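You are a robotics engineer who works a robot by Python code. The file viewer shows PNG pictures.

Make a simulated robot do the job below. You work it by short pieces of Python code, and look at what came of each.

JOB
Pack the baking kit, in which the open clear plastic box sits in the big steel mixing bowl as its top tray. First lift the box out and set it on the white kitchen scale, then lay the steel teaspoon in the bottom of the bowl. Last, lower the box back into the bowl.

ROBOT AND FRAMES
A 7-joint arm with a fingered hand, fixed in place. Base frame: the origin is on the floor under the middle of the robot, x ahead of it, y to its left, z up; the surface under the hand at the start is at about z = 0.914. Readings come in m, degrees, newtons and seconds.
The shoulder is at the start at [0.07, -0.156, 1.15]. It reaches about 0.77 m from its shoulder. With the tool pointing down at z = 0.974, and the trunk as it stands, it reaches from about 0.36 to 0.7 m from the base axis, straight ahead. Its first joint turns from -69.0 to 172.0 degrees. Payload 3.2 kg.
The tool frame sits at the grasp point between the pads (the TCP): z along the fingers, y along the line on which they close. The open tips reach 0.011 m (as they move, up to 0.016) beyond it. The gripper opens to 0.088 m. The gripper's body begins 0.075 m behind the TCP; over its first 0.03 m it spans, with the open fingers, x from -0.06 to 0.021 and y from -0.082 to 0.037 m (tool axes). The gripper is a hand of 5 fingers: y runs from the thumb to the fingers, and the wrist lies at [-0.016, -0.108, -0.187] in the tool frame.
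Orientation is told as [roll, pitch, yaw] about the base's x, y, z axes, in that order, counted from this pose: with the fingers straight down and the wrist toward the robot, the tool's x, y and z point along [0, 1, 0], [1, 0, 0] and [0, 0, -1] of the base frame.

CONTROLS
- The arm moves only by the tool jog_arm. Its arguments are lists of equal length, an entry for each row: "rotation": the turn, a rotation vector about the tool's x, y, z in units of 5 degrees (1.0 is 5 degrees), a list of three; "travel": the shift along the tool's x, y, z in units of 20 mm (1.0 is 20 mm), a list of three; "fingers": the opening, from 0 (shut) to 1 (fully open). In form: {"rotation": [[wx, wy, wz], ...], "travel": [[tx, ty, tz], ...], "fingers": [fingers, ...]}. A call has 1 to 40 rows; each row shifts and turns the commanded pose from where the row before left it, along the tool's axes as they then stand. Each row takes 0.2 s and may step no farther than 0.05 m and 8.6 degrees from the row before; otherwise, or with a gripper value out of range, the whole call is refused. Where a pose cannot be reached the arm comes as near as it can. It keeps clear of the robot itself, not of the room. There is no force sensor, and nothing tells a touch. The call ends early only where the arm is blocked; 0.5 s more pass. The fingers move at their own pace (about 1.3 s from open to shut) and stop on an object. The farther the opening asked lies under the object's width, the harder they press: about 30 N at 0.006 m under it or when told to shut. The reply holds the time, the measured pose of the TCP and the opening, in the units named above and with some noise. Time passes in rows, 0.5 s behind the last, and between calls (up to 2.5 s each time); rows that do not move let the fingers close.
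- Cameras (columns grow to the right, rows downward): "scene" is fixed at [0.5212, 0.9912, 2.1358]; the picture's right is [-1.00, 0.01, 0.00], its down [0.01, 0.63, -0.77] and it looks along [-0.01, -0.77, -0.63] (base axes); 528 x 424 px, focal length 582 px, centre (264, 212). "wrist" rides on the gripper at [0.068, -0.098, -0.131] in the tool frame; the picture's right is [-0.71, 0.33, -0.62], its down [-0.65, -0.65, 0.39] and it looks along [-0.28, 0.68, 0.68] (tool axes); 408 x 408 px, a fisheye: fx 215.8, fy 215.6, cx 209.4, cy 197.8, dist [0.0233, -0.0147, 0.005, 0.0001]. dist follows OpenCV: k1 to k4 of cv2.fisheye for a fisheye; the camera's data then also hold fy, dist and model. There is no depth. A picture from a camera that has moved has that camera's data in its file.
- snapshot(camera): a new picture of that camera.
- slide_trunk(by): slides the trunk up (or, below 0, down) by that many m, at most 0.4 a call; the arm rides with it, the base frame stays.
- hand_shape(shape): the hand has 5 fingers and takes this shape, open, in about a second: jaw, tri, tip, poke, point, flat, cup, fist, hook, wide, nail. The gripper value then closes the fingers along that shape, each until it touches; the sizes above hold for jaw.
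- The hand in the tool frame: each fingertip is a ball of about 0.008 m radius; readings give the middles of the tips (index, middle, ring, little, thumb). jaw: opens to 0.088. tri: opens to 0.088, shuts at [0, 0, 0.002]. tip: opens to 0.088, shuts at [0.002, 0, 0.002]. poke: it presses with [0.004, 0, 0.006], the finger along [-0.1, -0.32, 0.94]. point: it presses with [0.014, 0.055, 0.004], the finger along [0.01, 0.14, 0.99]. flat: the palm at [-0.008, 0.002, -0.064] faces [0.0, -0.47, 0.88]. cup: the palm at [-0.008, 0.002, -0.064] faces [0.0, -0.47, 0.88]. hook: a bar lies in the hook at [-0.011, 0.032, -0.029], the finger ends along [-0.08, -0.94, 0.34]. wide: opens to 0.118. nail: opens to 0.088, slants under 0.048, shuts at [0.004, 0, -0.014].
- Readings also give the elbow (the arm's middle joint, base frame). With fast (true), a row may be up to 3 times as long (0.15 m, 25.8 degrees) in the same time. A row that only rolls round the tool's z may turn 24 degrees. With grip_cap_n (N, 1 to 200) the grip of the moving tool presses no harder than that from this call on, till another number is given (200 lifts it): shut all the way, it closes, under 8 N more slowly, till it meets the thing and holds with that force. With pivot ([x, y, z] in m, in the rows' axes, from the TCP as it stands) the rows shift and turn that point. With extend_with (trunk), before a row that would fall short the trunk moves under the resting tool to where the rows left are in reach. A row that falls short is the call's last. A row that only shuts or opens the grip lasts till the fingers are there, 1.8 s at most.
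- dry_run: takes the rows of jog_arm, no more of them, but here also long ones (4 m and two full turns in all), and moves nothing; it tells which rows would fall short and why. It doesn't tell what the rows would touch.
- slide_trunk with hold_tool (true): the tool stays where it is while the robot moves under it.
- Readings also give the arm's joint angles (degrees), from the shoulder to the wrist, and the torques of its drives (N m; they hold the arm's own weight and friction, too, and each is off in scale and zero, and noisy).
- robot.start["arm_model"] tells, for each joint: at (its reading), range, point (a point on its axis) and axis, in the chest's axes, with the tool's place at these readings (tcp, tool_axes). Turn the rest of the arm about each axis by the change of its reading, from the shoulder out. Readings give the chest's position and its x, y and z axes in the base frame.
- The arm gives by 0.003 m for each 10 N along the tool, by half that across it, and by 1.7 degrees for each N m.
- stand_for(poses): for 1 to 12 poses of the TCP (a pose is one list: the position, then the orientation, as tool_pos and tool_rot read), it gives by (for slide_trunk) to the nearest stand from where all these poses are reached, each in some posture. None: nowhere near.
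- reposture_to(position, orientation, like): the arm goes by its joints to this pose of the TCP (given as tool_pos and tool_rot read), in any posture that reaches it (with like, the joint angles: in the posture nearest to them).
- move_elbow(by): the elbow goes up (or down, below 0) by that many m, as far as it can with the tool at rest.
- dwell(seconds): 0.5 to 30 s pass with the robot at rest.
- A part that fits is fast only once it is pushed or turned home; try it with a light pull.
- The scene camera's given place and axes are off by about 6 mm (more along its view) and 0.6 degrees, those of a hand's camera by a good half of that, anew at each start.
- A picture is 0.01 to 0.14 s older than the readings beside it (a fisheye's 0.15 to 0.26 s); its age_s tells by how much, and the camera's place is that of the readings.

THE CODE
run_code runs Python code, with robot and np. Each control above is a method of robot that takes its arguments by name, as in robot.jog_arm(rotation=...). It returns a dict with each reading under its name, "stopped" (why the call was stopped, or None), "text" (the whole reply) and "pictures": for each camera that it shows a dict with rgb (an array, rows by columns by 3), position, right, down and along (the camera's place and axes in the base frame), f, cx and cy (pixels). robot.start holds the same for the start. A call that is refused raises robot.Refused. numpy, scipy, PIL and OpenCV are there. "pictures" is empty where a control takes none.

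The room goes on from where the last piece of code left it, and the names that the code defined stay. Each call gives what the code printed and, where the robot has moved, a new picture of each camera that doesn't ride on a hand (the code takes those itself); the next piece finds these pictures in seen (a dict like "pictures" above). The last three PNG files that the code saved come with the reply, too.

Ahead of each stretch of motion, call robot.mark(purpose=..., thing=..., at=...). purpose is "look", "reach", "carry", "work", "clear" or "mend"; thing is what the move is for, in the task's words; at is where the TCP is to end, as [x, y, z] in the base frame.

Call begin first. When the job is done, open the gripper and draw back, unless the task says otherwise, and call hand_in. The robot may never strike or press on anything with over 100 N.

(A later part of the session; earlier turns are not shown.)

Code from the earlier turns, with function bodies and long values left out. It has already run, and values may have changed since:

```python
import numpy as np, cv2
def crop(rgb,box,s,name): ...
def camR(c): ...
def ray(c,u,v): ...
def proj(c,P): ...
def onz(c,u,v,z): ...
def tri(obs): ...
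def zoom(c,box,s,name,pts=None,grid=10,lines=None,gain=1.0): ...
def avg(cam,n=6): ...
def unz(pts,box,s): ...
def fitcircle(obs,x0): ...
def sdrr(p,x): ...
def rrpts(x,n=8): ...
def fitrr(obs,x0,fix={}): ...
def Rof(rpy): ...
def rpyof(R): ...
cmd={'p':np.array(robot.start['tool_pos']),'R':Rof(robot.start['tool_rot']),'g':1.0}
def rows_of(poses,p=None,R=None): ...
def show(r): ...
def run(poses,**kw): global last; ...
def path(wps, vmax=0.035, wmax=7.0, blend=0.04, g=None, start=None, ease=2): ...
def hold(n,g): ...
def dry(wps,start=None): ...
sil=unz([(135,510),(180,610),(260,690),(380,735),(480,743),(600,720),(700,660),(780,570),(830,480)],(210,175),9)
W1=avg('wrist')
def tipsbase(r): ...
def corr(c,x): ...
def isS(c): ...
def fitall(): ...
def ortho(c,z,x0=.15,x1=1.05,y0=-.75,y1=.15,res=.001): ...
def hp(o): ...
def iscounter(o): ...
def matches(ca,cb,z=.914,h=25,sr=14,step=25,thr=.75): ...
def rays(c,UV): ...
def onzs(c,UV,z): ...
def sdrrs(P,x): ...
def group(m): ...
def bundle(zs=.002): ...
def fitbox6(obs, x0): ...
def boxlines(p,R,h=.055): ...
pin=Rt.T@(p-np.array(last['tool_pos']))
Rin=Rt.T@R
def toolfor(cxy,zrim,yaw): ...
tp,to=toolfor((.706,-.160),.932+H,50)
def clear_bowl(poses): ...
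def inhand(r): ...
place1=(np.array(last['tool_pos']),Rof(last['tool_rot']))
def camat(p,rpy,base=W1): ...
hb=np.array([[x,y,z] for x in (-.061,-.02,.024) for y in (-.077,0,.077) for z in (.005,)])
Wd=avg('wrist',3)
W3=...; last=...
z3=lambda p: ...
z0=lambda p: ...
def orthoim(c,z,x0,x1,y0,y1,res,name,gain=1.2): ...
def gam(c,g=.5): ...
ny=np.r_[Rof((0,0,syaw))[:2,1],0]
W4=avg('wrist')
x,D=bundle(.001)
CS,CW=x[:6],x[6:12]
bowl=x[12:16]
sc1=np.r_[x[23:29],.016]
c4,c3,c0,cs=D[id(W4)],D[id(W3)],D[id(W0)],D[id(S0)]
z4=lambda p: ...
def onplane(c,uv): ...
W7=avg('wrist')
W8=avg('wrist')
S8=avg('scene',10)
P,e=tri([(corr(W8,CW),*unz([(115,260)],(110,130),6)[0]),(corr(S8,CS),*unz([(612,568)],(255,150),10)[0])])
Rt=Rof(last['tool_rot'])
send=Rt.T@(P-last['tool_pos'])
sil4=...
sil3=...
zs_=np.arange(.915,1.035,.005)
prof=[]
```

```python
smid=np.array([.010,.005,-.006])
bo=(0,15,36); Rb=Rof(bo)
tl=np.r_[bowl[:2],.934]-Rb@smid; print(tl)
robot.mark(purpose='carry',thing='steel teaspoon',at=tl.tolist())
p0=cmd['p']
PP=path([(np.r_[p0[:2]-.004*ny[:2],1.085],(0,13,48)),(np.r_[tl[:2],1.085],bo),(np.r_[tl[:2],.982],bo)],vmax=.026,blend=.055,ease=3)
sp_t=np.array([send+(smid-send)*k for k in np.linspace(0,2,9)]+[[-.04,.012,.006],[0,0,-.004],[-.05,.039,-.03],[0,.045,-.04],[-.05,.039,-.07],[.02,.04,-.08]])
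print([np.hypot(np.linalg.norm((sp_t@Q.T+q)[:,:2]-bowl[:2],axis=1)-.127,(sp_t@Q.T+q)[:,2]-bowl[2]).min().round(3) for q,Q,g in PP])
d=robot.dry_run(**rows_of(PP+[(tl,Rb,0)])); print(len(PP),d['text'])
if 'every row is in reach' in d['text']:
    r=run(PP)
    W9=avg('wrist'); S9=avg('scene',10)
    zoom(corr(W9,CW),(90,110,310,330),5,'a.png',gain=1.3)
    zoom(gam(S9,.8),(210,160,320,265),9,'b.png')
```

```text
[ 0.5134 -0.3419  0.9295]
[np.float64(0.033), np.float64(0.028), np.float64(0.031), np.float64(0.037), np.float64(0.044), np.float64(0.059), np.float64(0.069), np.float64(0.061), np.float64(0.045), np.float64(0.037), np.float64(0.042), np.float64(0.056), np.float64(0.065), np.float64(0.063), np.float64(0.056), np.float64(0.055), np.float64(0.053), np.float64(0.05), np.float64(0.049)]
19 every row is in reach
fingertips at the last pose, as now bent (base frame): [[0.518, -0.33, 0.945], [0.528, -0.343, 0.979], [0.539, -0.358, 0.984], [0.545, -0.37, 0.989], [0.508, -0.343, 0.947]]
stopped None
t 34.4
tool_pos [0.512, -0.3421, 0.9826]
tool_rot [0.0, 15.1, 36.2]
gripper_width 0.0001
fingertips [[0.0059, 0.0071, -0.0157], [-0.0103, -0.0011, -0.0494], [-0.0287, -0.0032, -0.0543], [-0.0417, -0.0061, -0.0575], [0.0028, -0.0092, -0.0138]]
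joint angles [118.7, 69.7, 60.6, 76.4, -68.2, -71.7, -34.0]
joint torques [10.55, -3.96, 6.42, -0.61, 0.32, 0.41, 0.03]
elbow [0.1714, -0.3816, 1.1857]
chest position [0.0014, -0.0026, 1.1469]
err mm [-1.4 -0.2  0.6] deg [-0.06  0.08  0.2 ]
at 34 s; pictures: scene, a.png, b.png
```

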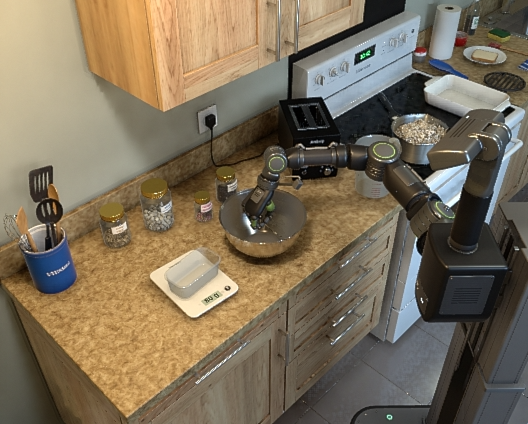

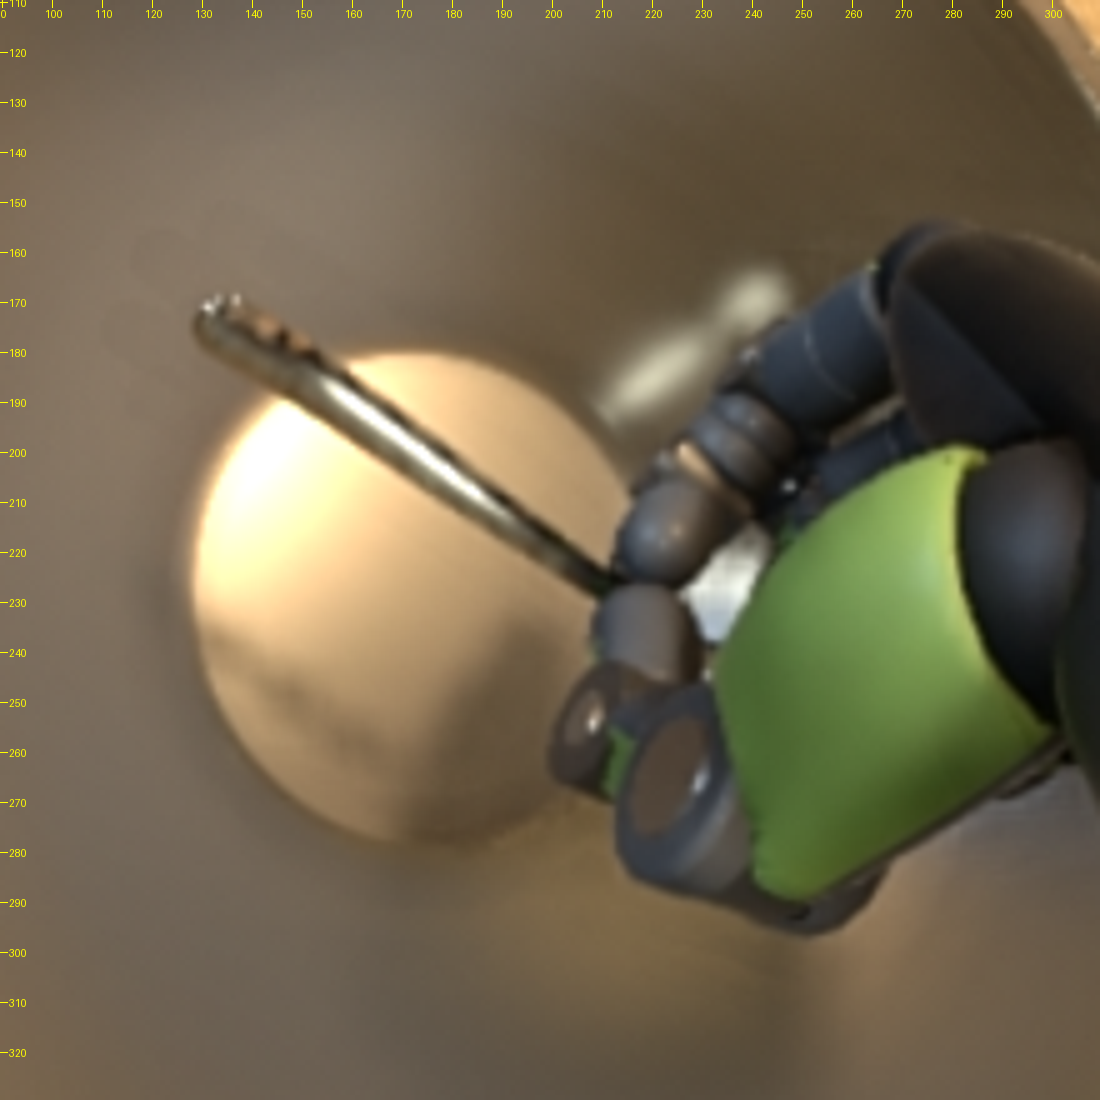

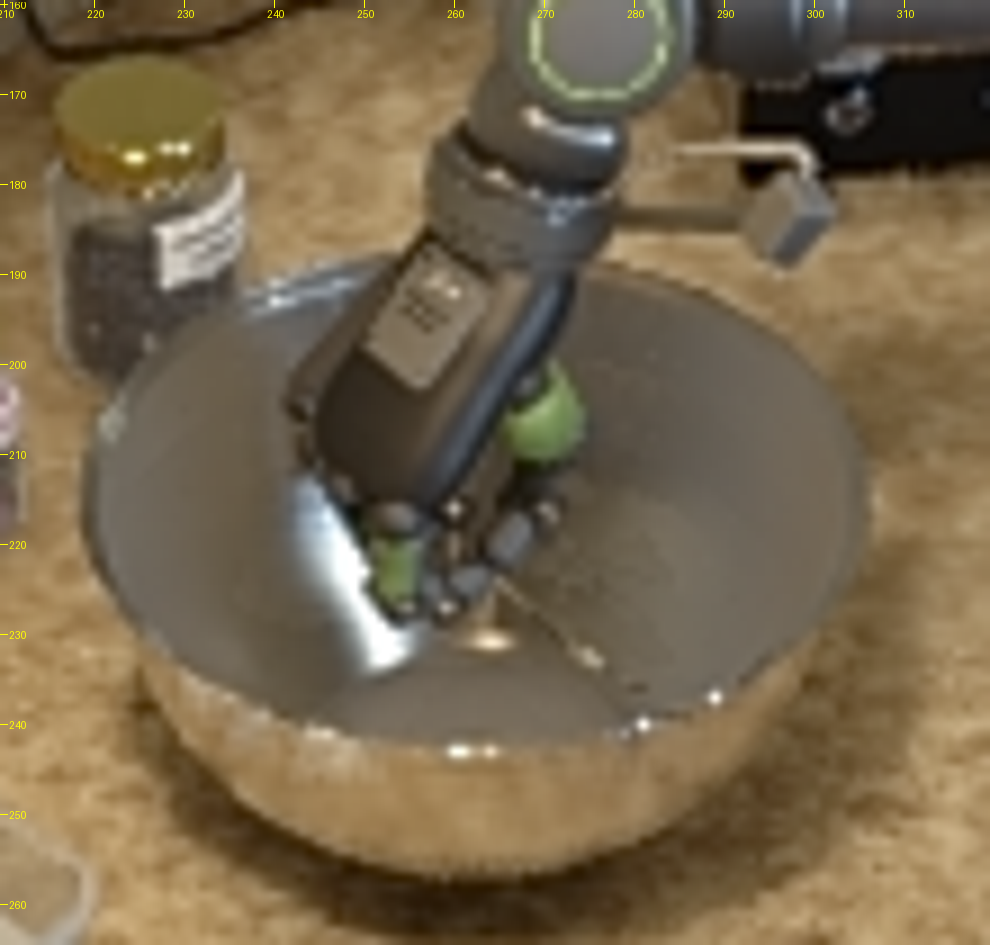

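```python
tl2=tl+[.001,0,-.001]
for nm,v in (('end',send),('tip',send+2*(smid-send))):
    q=tl2+Rb@v; print(nm,q,np.linalg.norm(q[:2]-bowl[:2]))
r=run(path([(tl2,bo)],vmax=.014))
W10=avg('wrist')
zoom(corr(W10,CW),(90,110,310,330),5,'a.png',gain=1.3)
zoom(gam(avg('scene'),.8),(210,160,320,265),9,'b.png')
```

```text
end [ 0.4609 -0.2812  0.9329] 0.07116931887552495
tip [ 0.5665 -0.3788  0.9331] 0.07263858981430318
stopped None
t 36.0
tool_pos [0.5135, -0.3407, 0.9311]
tool_rot [0.0, 15.1, 36.2]
gripper_width 0.0001
fingertips [[0.0059, 0.0071, -0.0157], [-0.0103, -0.0011, -0.0494], [-0.0287, -0.0032, -0.0543], [-0.0417, -0.0061, -0.0575], [0.0028, -0.0092, -0.0138]]
joint angles [108.2, 70.3, 64.1, 76.7, -69.6, -64.6, -35.2]
joint torques [10.9, -3.0, 6.32, -0.35, 0.32, 0.42, 0.02]
elbow [0.1747, -0.3785, 1.1718]
chest position [0.0004, -0.0006, 1.1514]
err mm [-0.9  1.2  2.6] deg [-0.06  0.08  0.2 ]
at 36 s; pictures: scene, a.png, b.png
```

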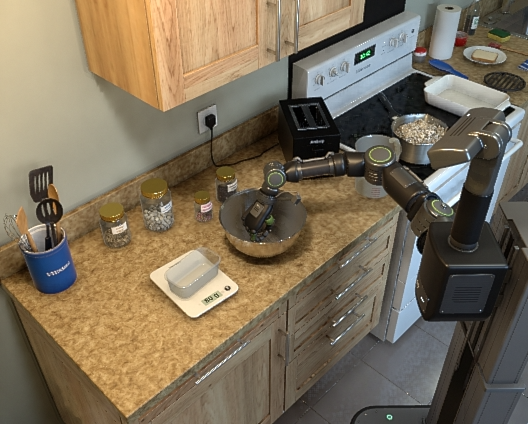

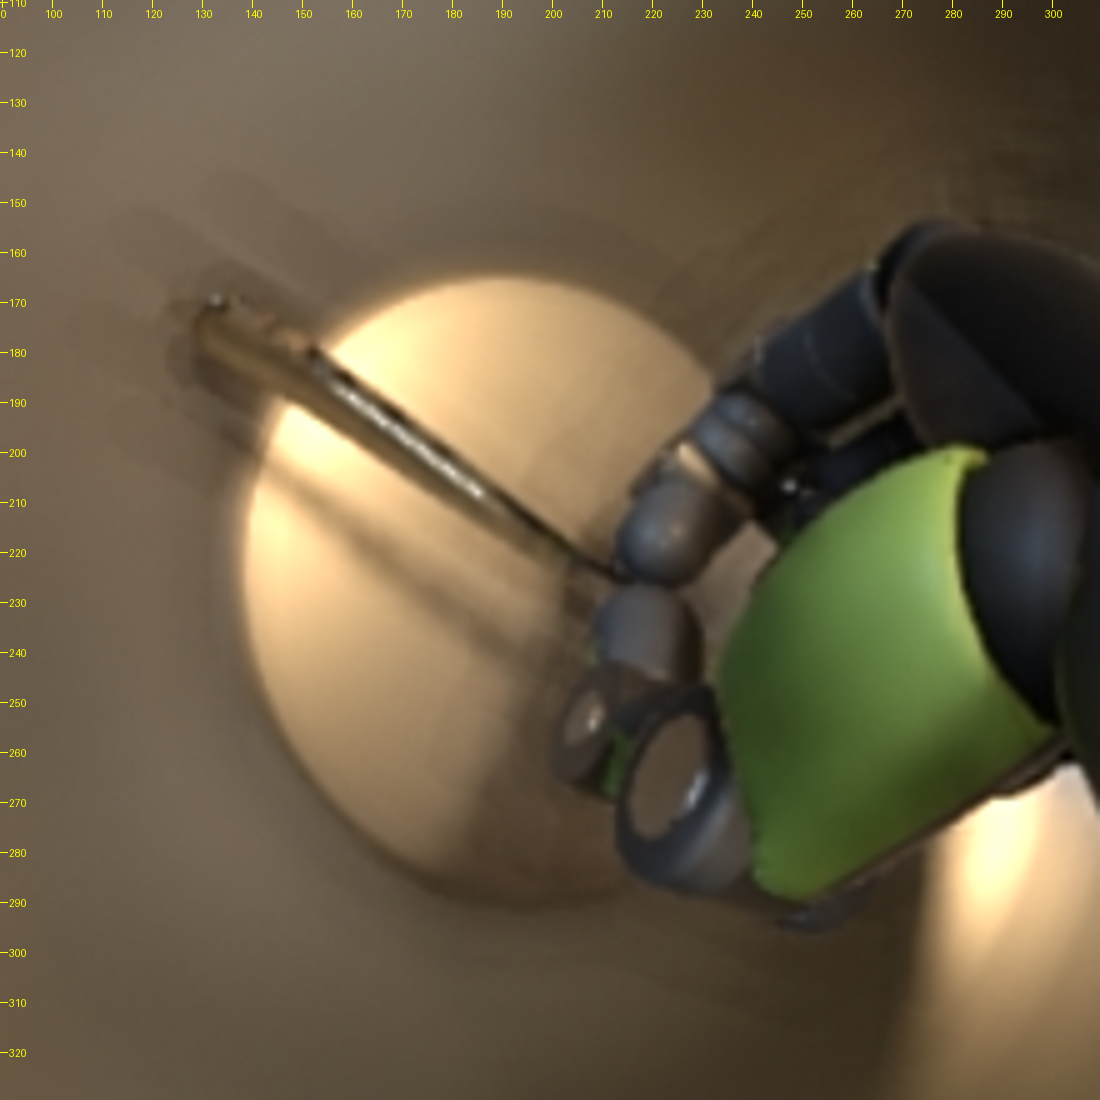

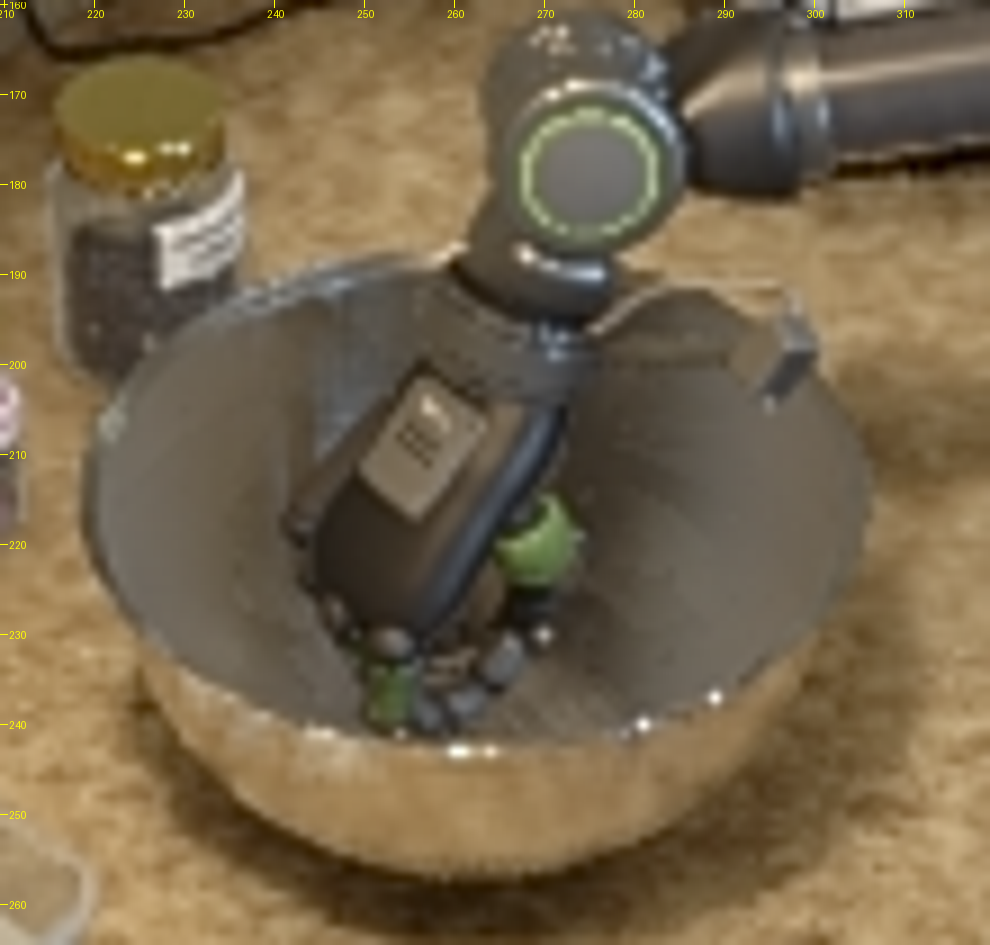

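```python
q=cmd['p']+[0,0,-.003]
r=run([(q,Rb,0.),(q,Rb,0.),(q,Rb,.1),(q,Rb,.2),(q,Rb,.3)])
W11=avg('wrist')
zoom(corr(W11,CW),(90,110,310,330),5,'a.png',gain=1.3)
```

```text
stopped None
t 38.3
tool_pos [0.5149, -0.3416, 0.9281]
tool_rot [0.0, 15.1, 36.2]
gripper_width 0.026
fingertips [[0.0046, 0.0211, -0.0132], [-0.0093, 0.0, -0.0399], [-0.028, -0.0043, -0.0468], [-0.0416, -0.0063, -0.0531], [0.0014, -0.022, -0.0133]]
joint angles [108.0, 70.1, 63.9, 76.5, -69.4, -64.3, -35.4]
joint torques [10.9, -2.94, 6.38, -0.57, 0.31, 0.36, 0.01]
elbow [0.1782, -0.3811, 1.1715]
chest position [0.0004, -0.0006, 1.1514]
err mm [0.5 0.3 2.6] deg [-0.06  0.08  0.2 ]
at 38 s; pictures: scene, a.png
```

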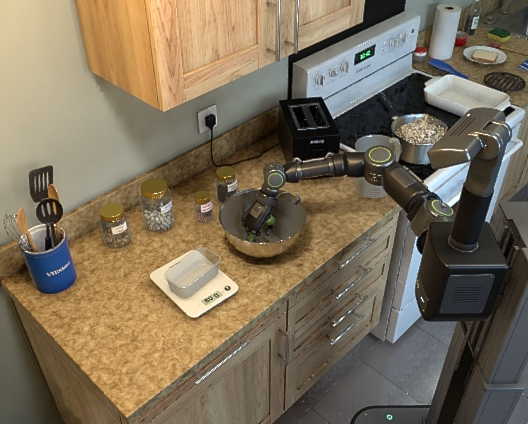

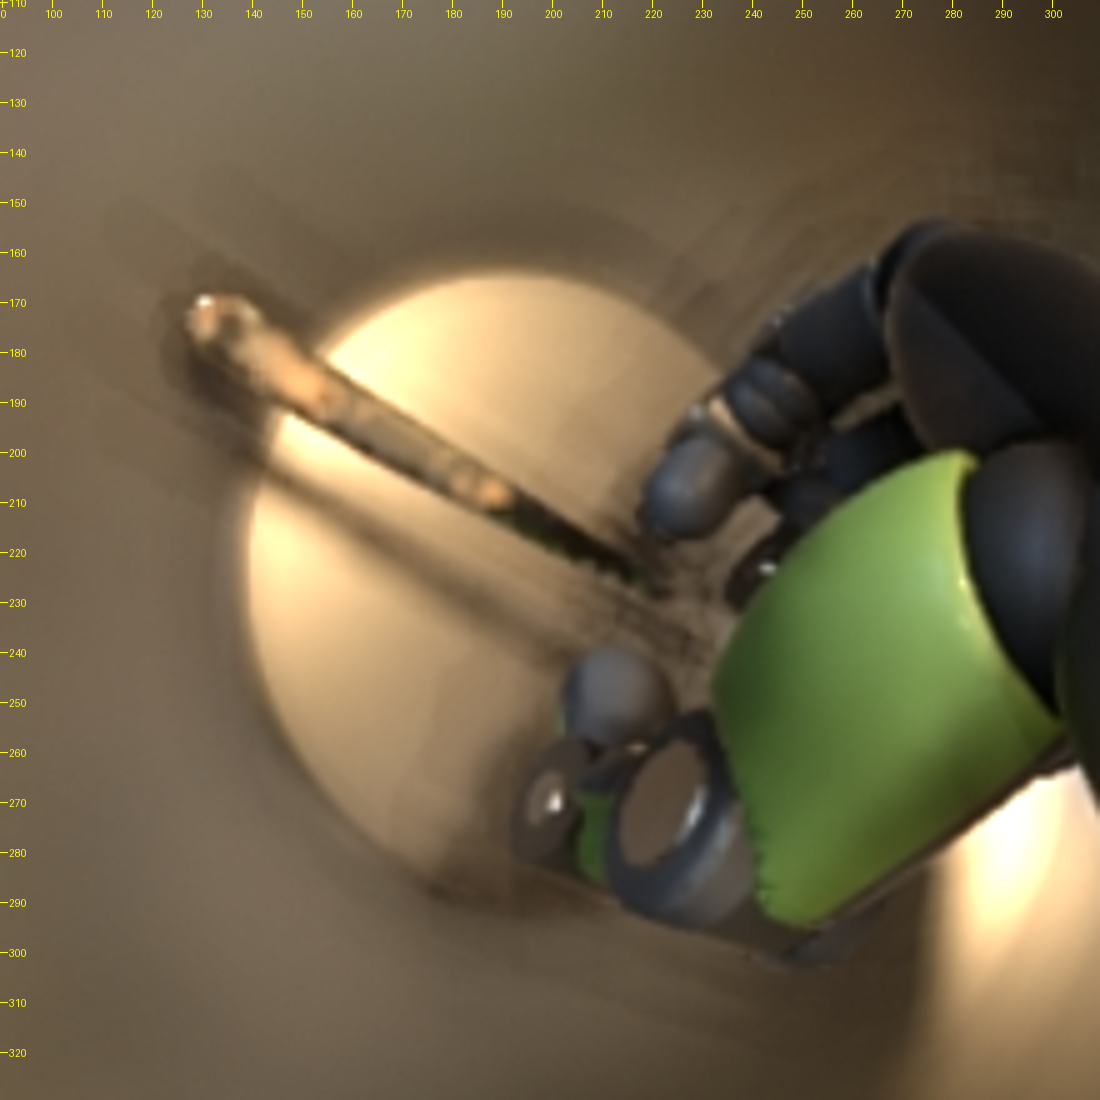

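```python
robot.mark(purpose='clear',thing='steel teaspoon',at=[.535,-.315,1.085])
p0=cmd['p']
PP=path([(p0+[0,0,.05],bo),((.52,-.335,1.05),(0,9,24)),((.535,-.315,1.09),(0,6,14))],vmax=.032,blend=.04)
n=len(PP); PP=[(q,Q,.3 if i<2 else .3+.7*(i-1)/(n-2)) for i,(q,Q,g) in enumerate(PP)]
r=run(PP)
robot.mark(purpose='reach',thing='clear plastic box',at=[.709,-.161,.975])
r=robot.hand_shape(shape='wide'); show(r); last=r
W12=avg('wrist'); S12=avg('scene',10)
zoom(W12,(0,0,408,408),2,'a.png',grid=50)
zoom(W12,(70,200,200,320),8,'b.png',gain=1.3)
pB=place1[0]+place1[1]@pin; RB=place1[1]@Rin; print(pB)
zoom(corr(S12,CS),(140,170,320,325),6,'c.png',lines=boxlines(pB,RB,.06))
```

```text
stopped None
t 41.1
tool_pos [0.5355, -0.3139, 1.0902]
tool_rot [0.1, 5.8, 14.1]
gripper_width 0.0863
fingertips [[0.0, 0.0498, -0.002], [-0.0093, 0.0, -0.0399], [-0.028, -0.0043, -0.0468], [-0.0416, -0.0063, -0.0531], [0.0002, -0.0532, 0.0021]]
joint angles [128.2, 70.3, 66.8, 83.2, -77.9, -73.3, -2.5]
joint torques [9.88, -5.81, 6.37, -0.92, 0.12, 0.67, -0.02]
elbow [0.1631, -0.3801, 1.2077]
chest position [0.0003, -0.0005, 1.1514]
err mm [0.5 1.1 0.2] deg [ 0.15 -0.17  0.09]
stopped None
t 42.0
tool_pos [0.5356, -0.3138, 1.0901]
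tool_rot [0.1, 5.8, 14.2]
gripper_width 0.1099
fingertips [[0.0082, 0.0616, -0.0068], [-0.0102, 0.0588, -0.003], [-0.0293, 0.0603, -0.0067], [-0.048, 0.0497, -0.0214], [-0.0002, -0.0662, -0.0043]]
joint angles [128.2, 70.3, 66.8, 83.2, -77.9, -73.3, -2.6]
joint torques [10.31, -5.45, 6.63, -0.72, 0.06, 0.71, -0.02]
elbow [0.1631, -0.3801, 1.2077]
chest position [0.0004, -0.0005, 1.1514]
[ 0.7045 -0.1594  0.9919]
at 42 s; pictures: scene, a.png, b.png, c.png
```

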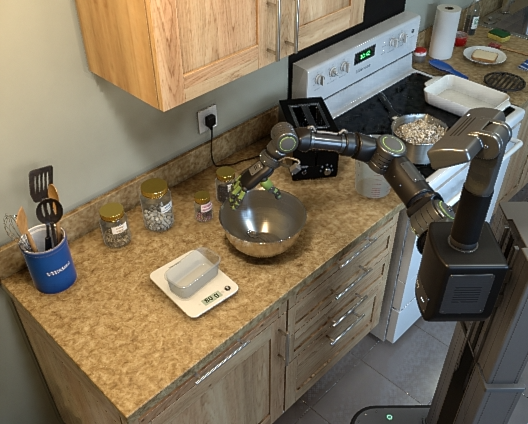

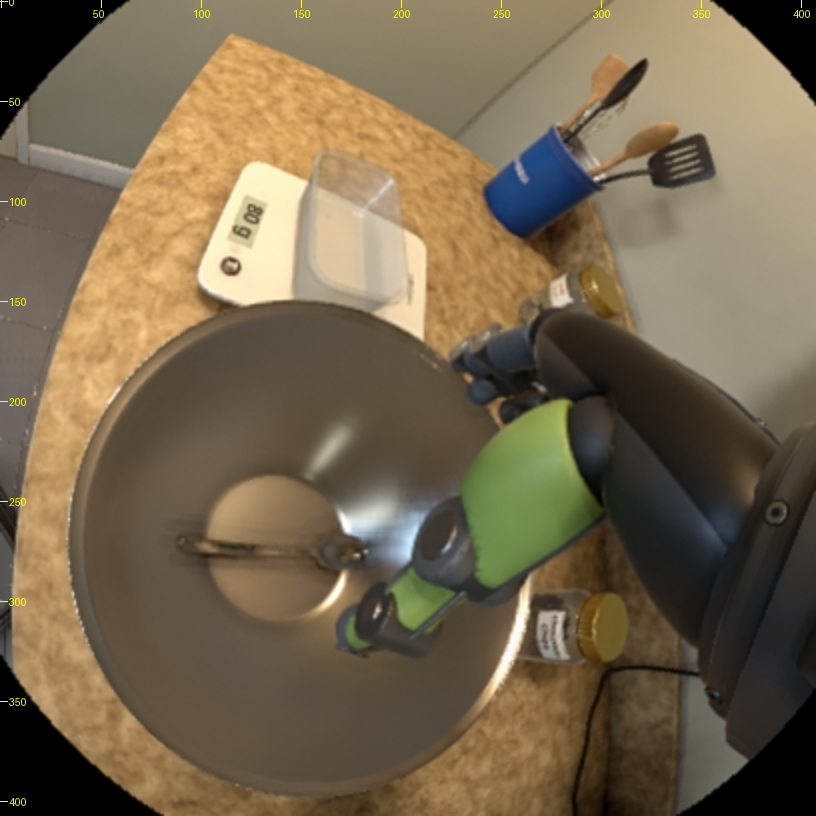

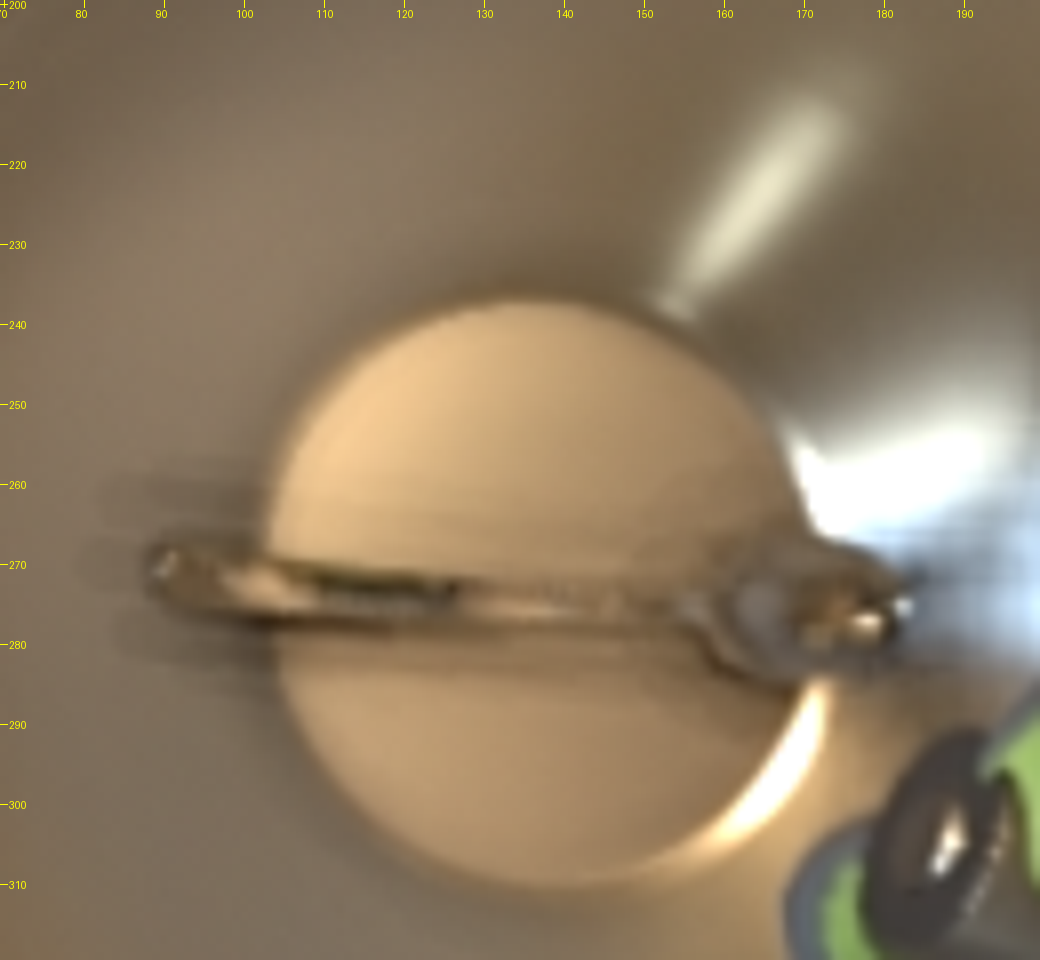

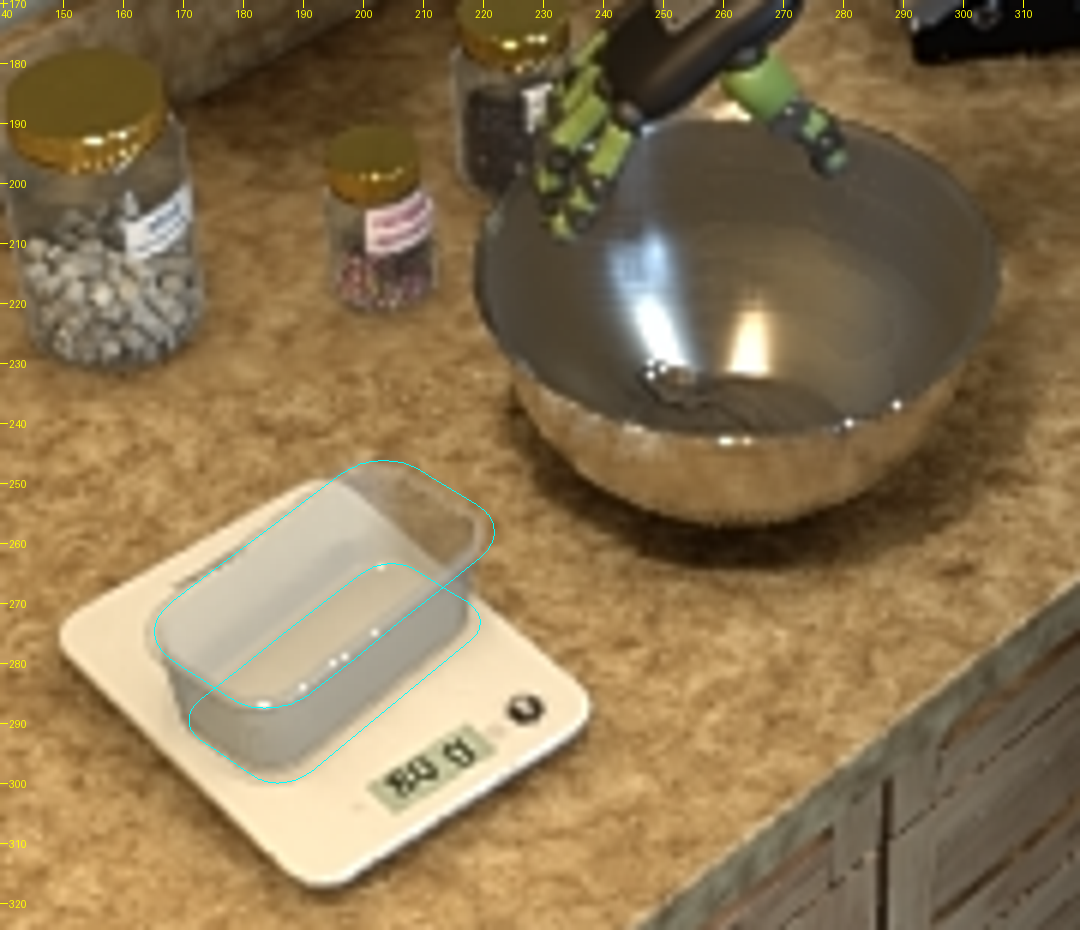

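```python
c12=corr(W12,CW)
a_,b_=onzs(c12,unz([(148,572),(915,607)],(70,200),8),.931); print(a_,b_,np.linalg.norm(a_-b_),np.degrees(np.arctan2(*(b_-a_)[1::-1])),(a_+b_)/2)
zoom(W12,(135,65,220,165),10,'a.png',gain=1.0)
zoom(Wd,(95,120,300,335),5,'b.png',gain=1.0)
zoom(S12,(155,238,230,305),14,'c.png',gain=1.0)
```

```text
[ 0.4581 -0.2791  0.931 ] [ 0.5613 -0.377   0.931 ] 0.14226521580409007 -43.5272862101765 [ 0.5097 -0.3281  0.931 ]
at 42 s; pictures: a.png, b.png, c.png
```

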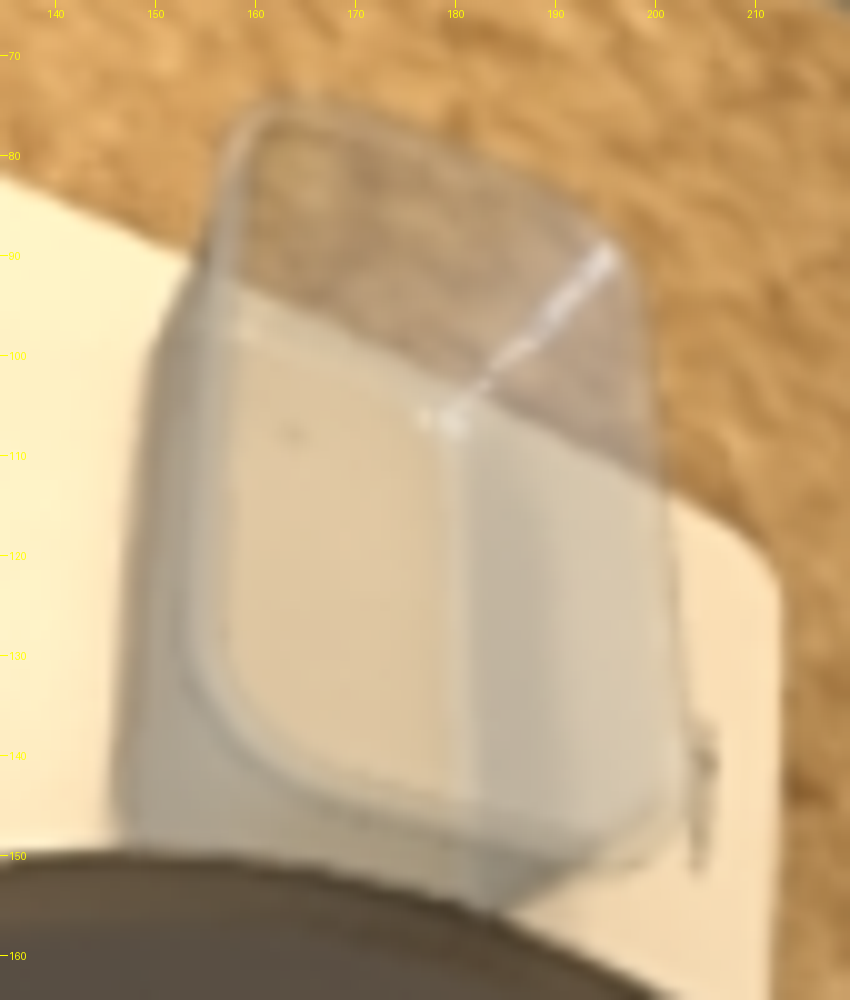

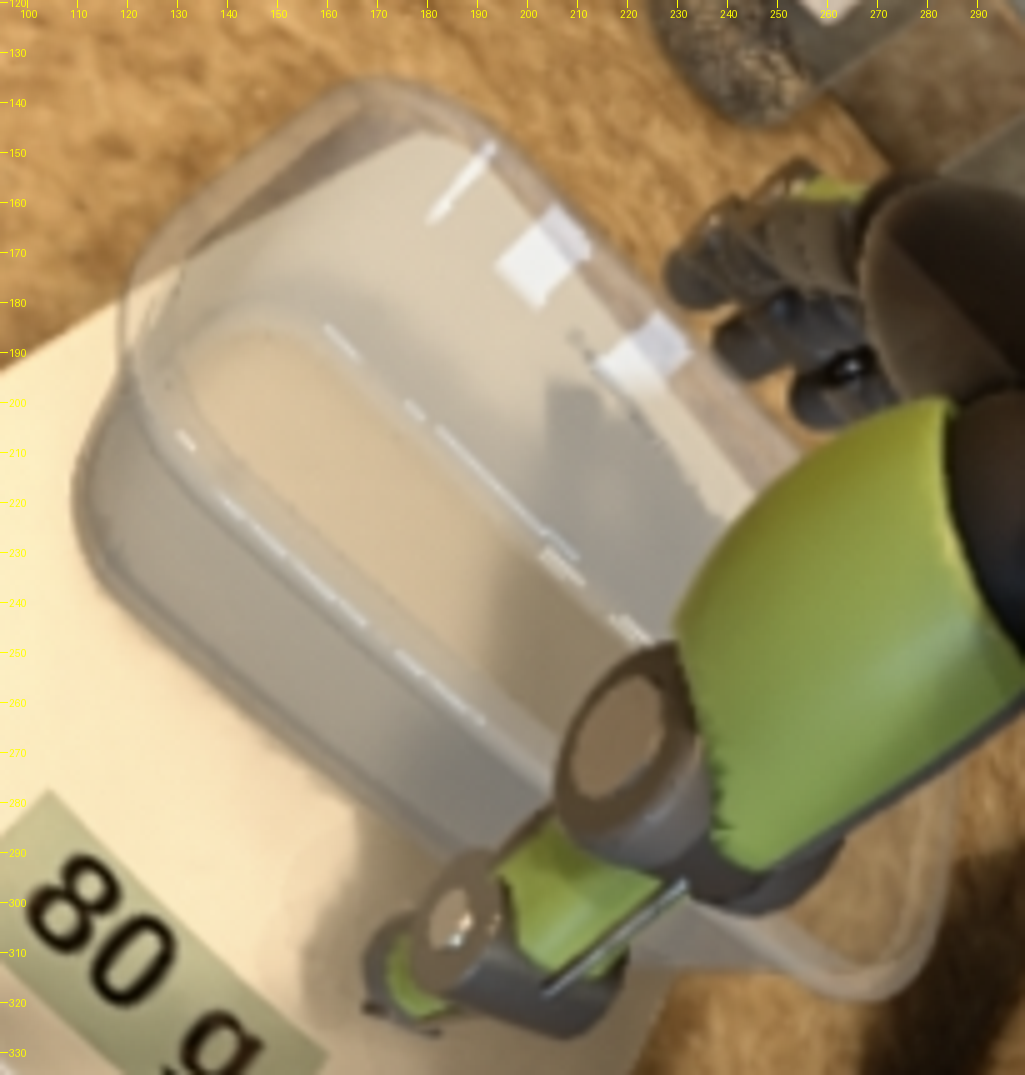

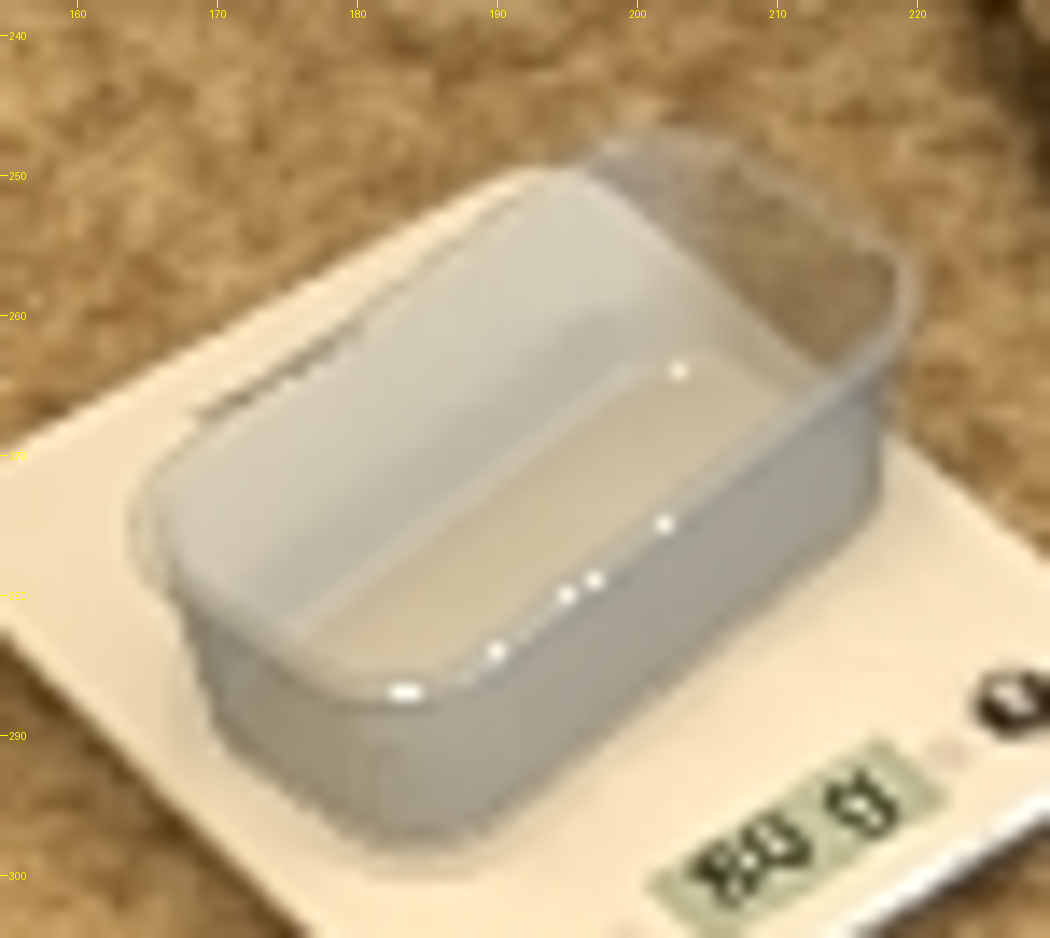

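```python
q12=unz([(225,150),(255,103),(300,95),(400,115),(540,180),(620,245),(650,330),(680,620),(693,790),(660,860),(600,868),(400,820),(260,765),(195,690),(183,620),(205,260)],(135,65),10)
qd=unz([(118,330),(135,260),(190,195),(290,110),(370,77),(440,92),(500,140),(640,290),(800,455),(135,410),(180,475),(350,625),(530,790),(780,965),(860,1000),(920,965),(950,880)],(95,120),5)
qs=unz([(128,520),(160,470),(400,290),(590,150),(670,122),(750,148),(890,245),(922,295),(890,360),(680,520),(480,675),(400,705),(320,690),(170,590)],(155,238),14)
pB,RB=fitbox6([(c12,q12,.002),(corr(Wd,CW),qd,.001),(corr(S12,CS),qs,.002)],np.r_[.707,-.16,.992,0,0,50])
print('scale centre',sc1[:3])
tg3=np.array([.7100,-.1611,.9735])
wps=[((.66,-.205,1.092),(0,-2,-27)),((tg3[0],tg3[1],1.055),to),(tg3,to)]
cmd['g']=1.0
PP=path(wps,blend=.035,vmax=.034,wmax=7.5,ease=3)
print(len(PP),robot.dry_run(**rows_of(PP))['text'])
for q,Q,g in PP:
    pts=hb@Q.T+q; rr=np.linalg.norm(pts[:,:2]-bowl[:2],axis=1); print(q,rpyof(Q).round(),np.hypot(rr-.127,pts[:,2]-bowl[2]).min().round(3))
```

```text
box [ 0.7081 -0.1578  0.9917  0.2667 -0.0902 50.0389] sd [0.0005 0.0004 0.0005 0.4762 0.3881 0.5559] rms 0.6891313129837549
scale centre [ 0.7111 -0.1603  0.9318]
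13 every row is in reach
fingertips at the last pose, as now bent (base frame): [[0.765, -0.191, 0.989], [0.756, -0.208, 0.985], [0.744, -0.222, 0.99], [0.724, -0.233, 1.009], [0.655, -0.12, 0.973]]
[ 0.5405 -0.3101  1.0901] [-0.  6. 12.] 0.04
[ 0.5516 -0.3004  1.0903] [-0.  5.  9.] 0.039
[ 0.5683 -0.2857  1.0905] [-1.  4.  3.] 0.042
[ 0.5904 -0.2662  1.0909] [-1.  2. -4.] 0.047
[ 0.6126 -0.2467  1.0912] [ -1.   1. -11.] 0.048
[ 0.6348 -0.2272  1.0916] [ -0.  -0. -19.] 0.048
[ 0.6588 -0.2061  1.0878] [ -0.  -2. -26.] 0.043
[ 0.6822 -0.1855  1.0756] [ -0.  -3. -31.] 0.036
[ 0.7019 -0.1682  1.0551] [ -0.  -4. -35.] 0.054
[ 0.7099 -0.1612  1.0239] [ -0.  -5. -37.] 0.072
[ 0.71   -0.1611  0.9987] [ -0.  -5. -37.] 0.084
[ 0.71   -0.1611  0.9819] [ -0.  -5. -37.] 0.096
[ 0.71   -0.1611  0.9735] [ -0.  -5. -37.] 0.102
at 42 s; pictures: scene
```

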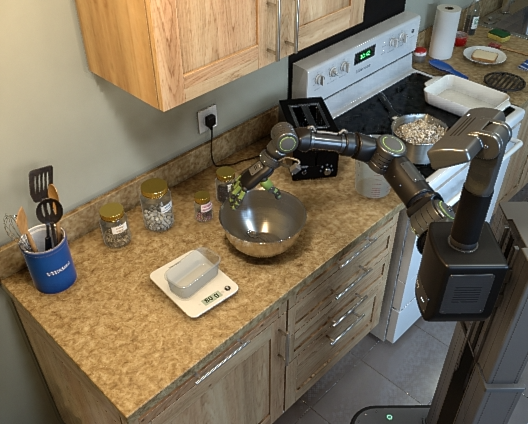

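```python
tg3=np.array([.7105,-.1602,.9738])
robot.mark(purpose='reach',thing='clear plastic box',at=tg3.tolist())
wps=[((.665,-.20,1.092),(0,-2,-29)),((tg3[0],tg3[1],1.065),to),(tg3,to)]
PP=path(wps,blend=.03,vmax=.03,wmax=7.5,ease=3)
r=run(PP)
W13=avg('wrist',3)
zoom(corr(W13,CW),(80,100,340,360),4,'a.png',grid=20,lines=boxlines(pB,RB,.06),pts=tipsbase(r))
```

```text
stopped None
t 45.5
tool_pos [0.7112, -0.1587, 0.9753]
tool_rot [0.1, -4.4, -36.9]
gripper_width 0.1161
fingertips [[0.0094, 0.0653, -0.0104], [-0.0102, 0.0667, -0.0069], [-0.0282, 0.0659, -0.0111], [-0.0486, 0.0598, -0.0305], [-0.0002, -0.0676, -0.0038]]
joint angles [103.3, 12.5, 55.4, 41.1, -97.0, -62.3, 72.0]
joint torques [16.52, -0.54, 2.66, -3.38, -0.72, 0.27, 0.04]
elbow [0.315, -0.1883, 1.1945]
chest position [0.0024, -0.0025, 1.1496]
err mm [0.7 1.5 1.5] deg [0.32 0.01 0.18]
at 45 s; pictures: scene, a.png
```

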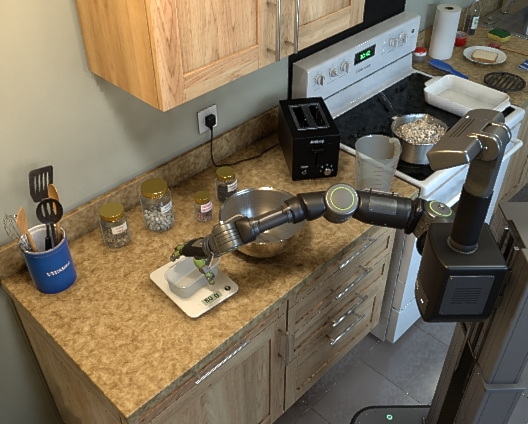

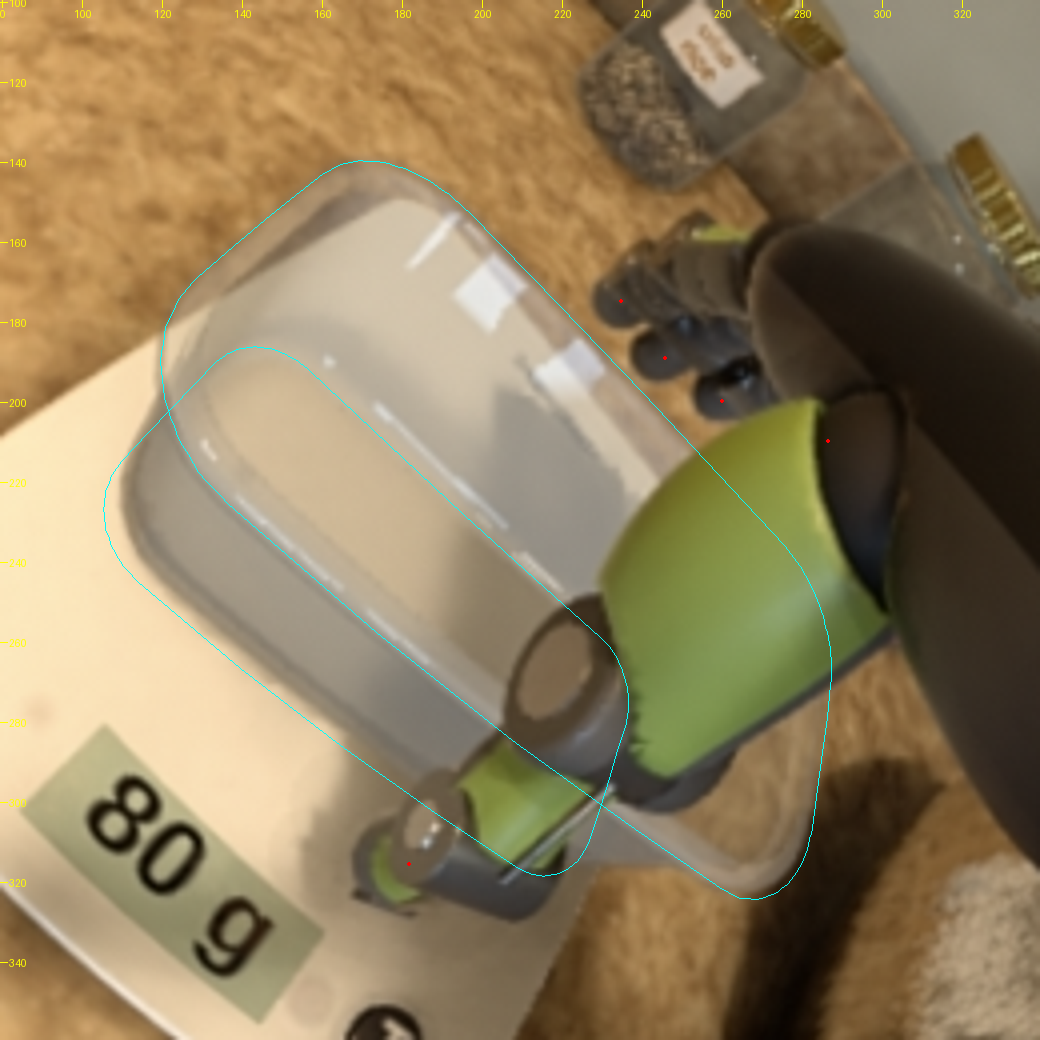

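```python
r=run(hold(1,0.0),grip_cap_n=8)
W14=avg('wrist',4); S14=avg('scene',6)
zoom(corr(W14,CW),(95,120,300,335),5,'a.png')
zoom(corr(W14,CW),(60,100,340,380),4,'b.png',grid=20,lines=boxlines(pB,RB,.06)[:1])
zoom(S14,(155,238,230,305),14,'c.png',gain=1.0)
```

```text
stopped None
t 47.0
tool_pos [0.7109, -0.1587, 0.9759]
tool_rot [0.1, -4.5, -36.9]
gripper_width 0.0917
fingertips [[0.0095, 0.0529, -0.0033], [-0.01, 0.0438, 0.003], [-0.0279, 0.0524, -0.0008], [-0.0453, 0.0459, -0.019], [-0.0001, -0.0606, -0.002]]
joint angles [103.5, 12.7, 55.3, 41.6, -97.1, -62.3, 72.3]
joint torques [16.32, 0.33, 2.54, -2.73, -0.57, 0.04, 0.04]
elbow [0.3139, -0.1903, 1.195]
chest position [0.0023, -0.0025, 1.1496]
err mm [0.4 1.5 2.1] deg [ 0.26 -0.07  0.18]
at 47 s; pictures: scene, a.png, b.png, c.png
```

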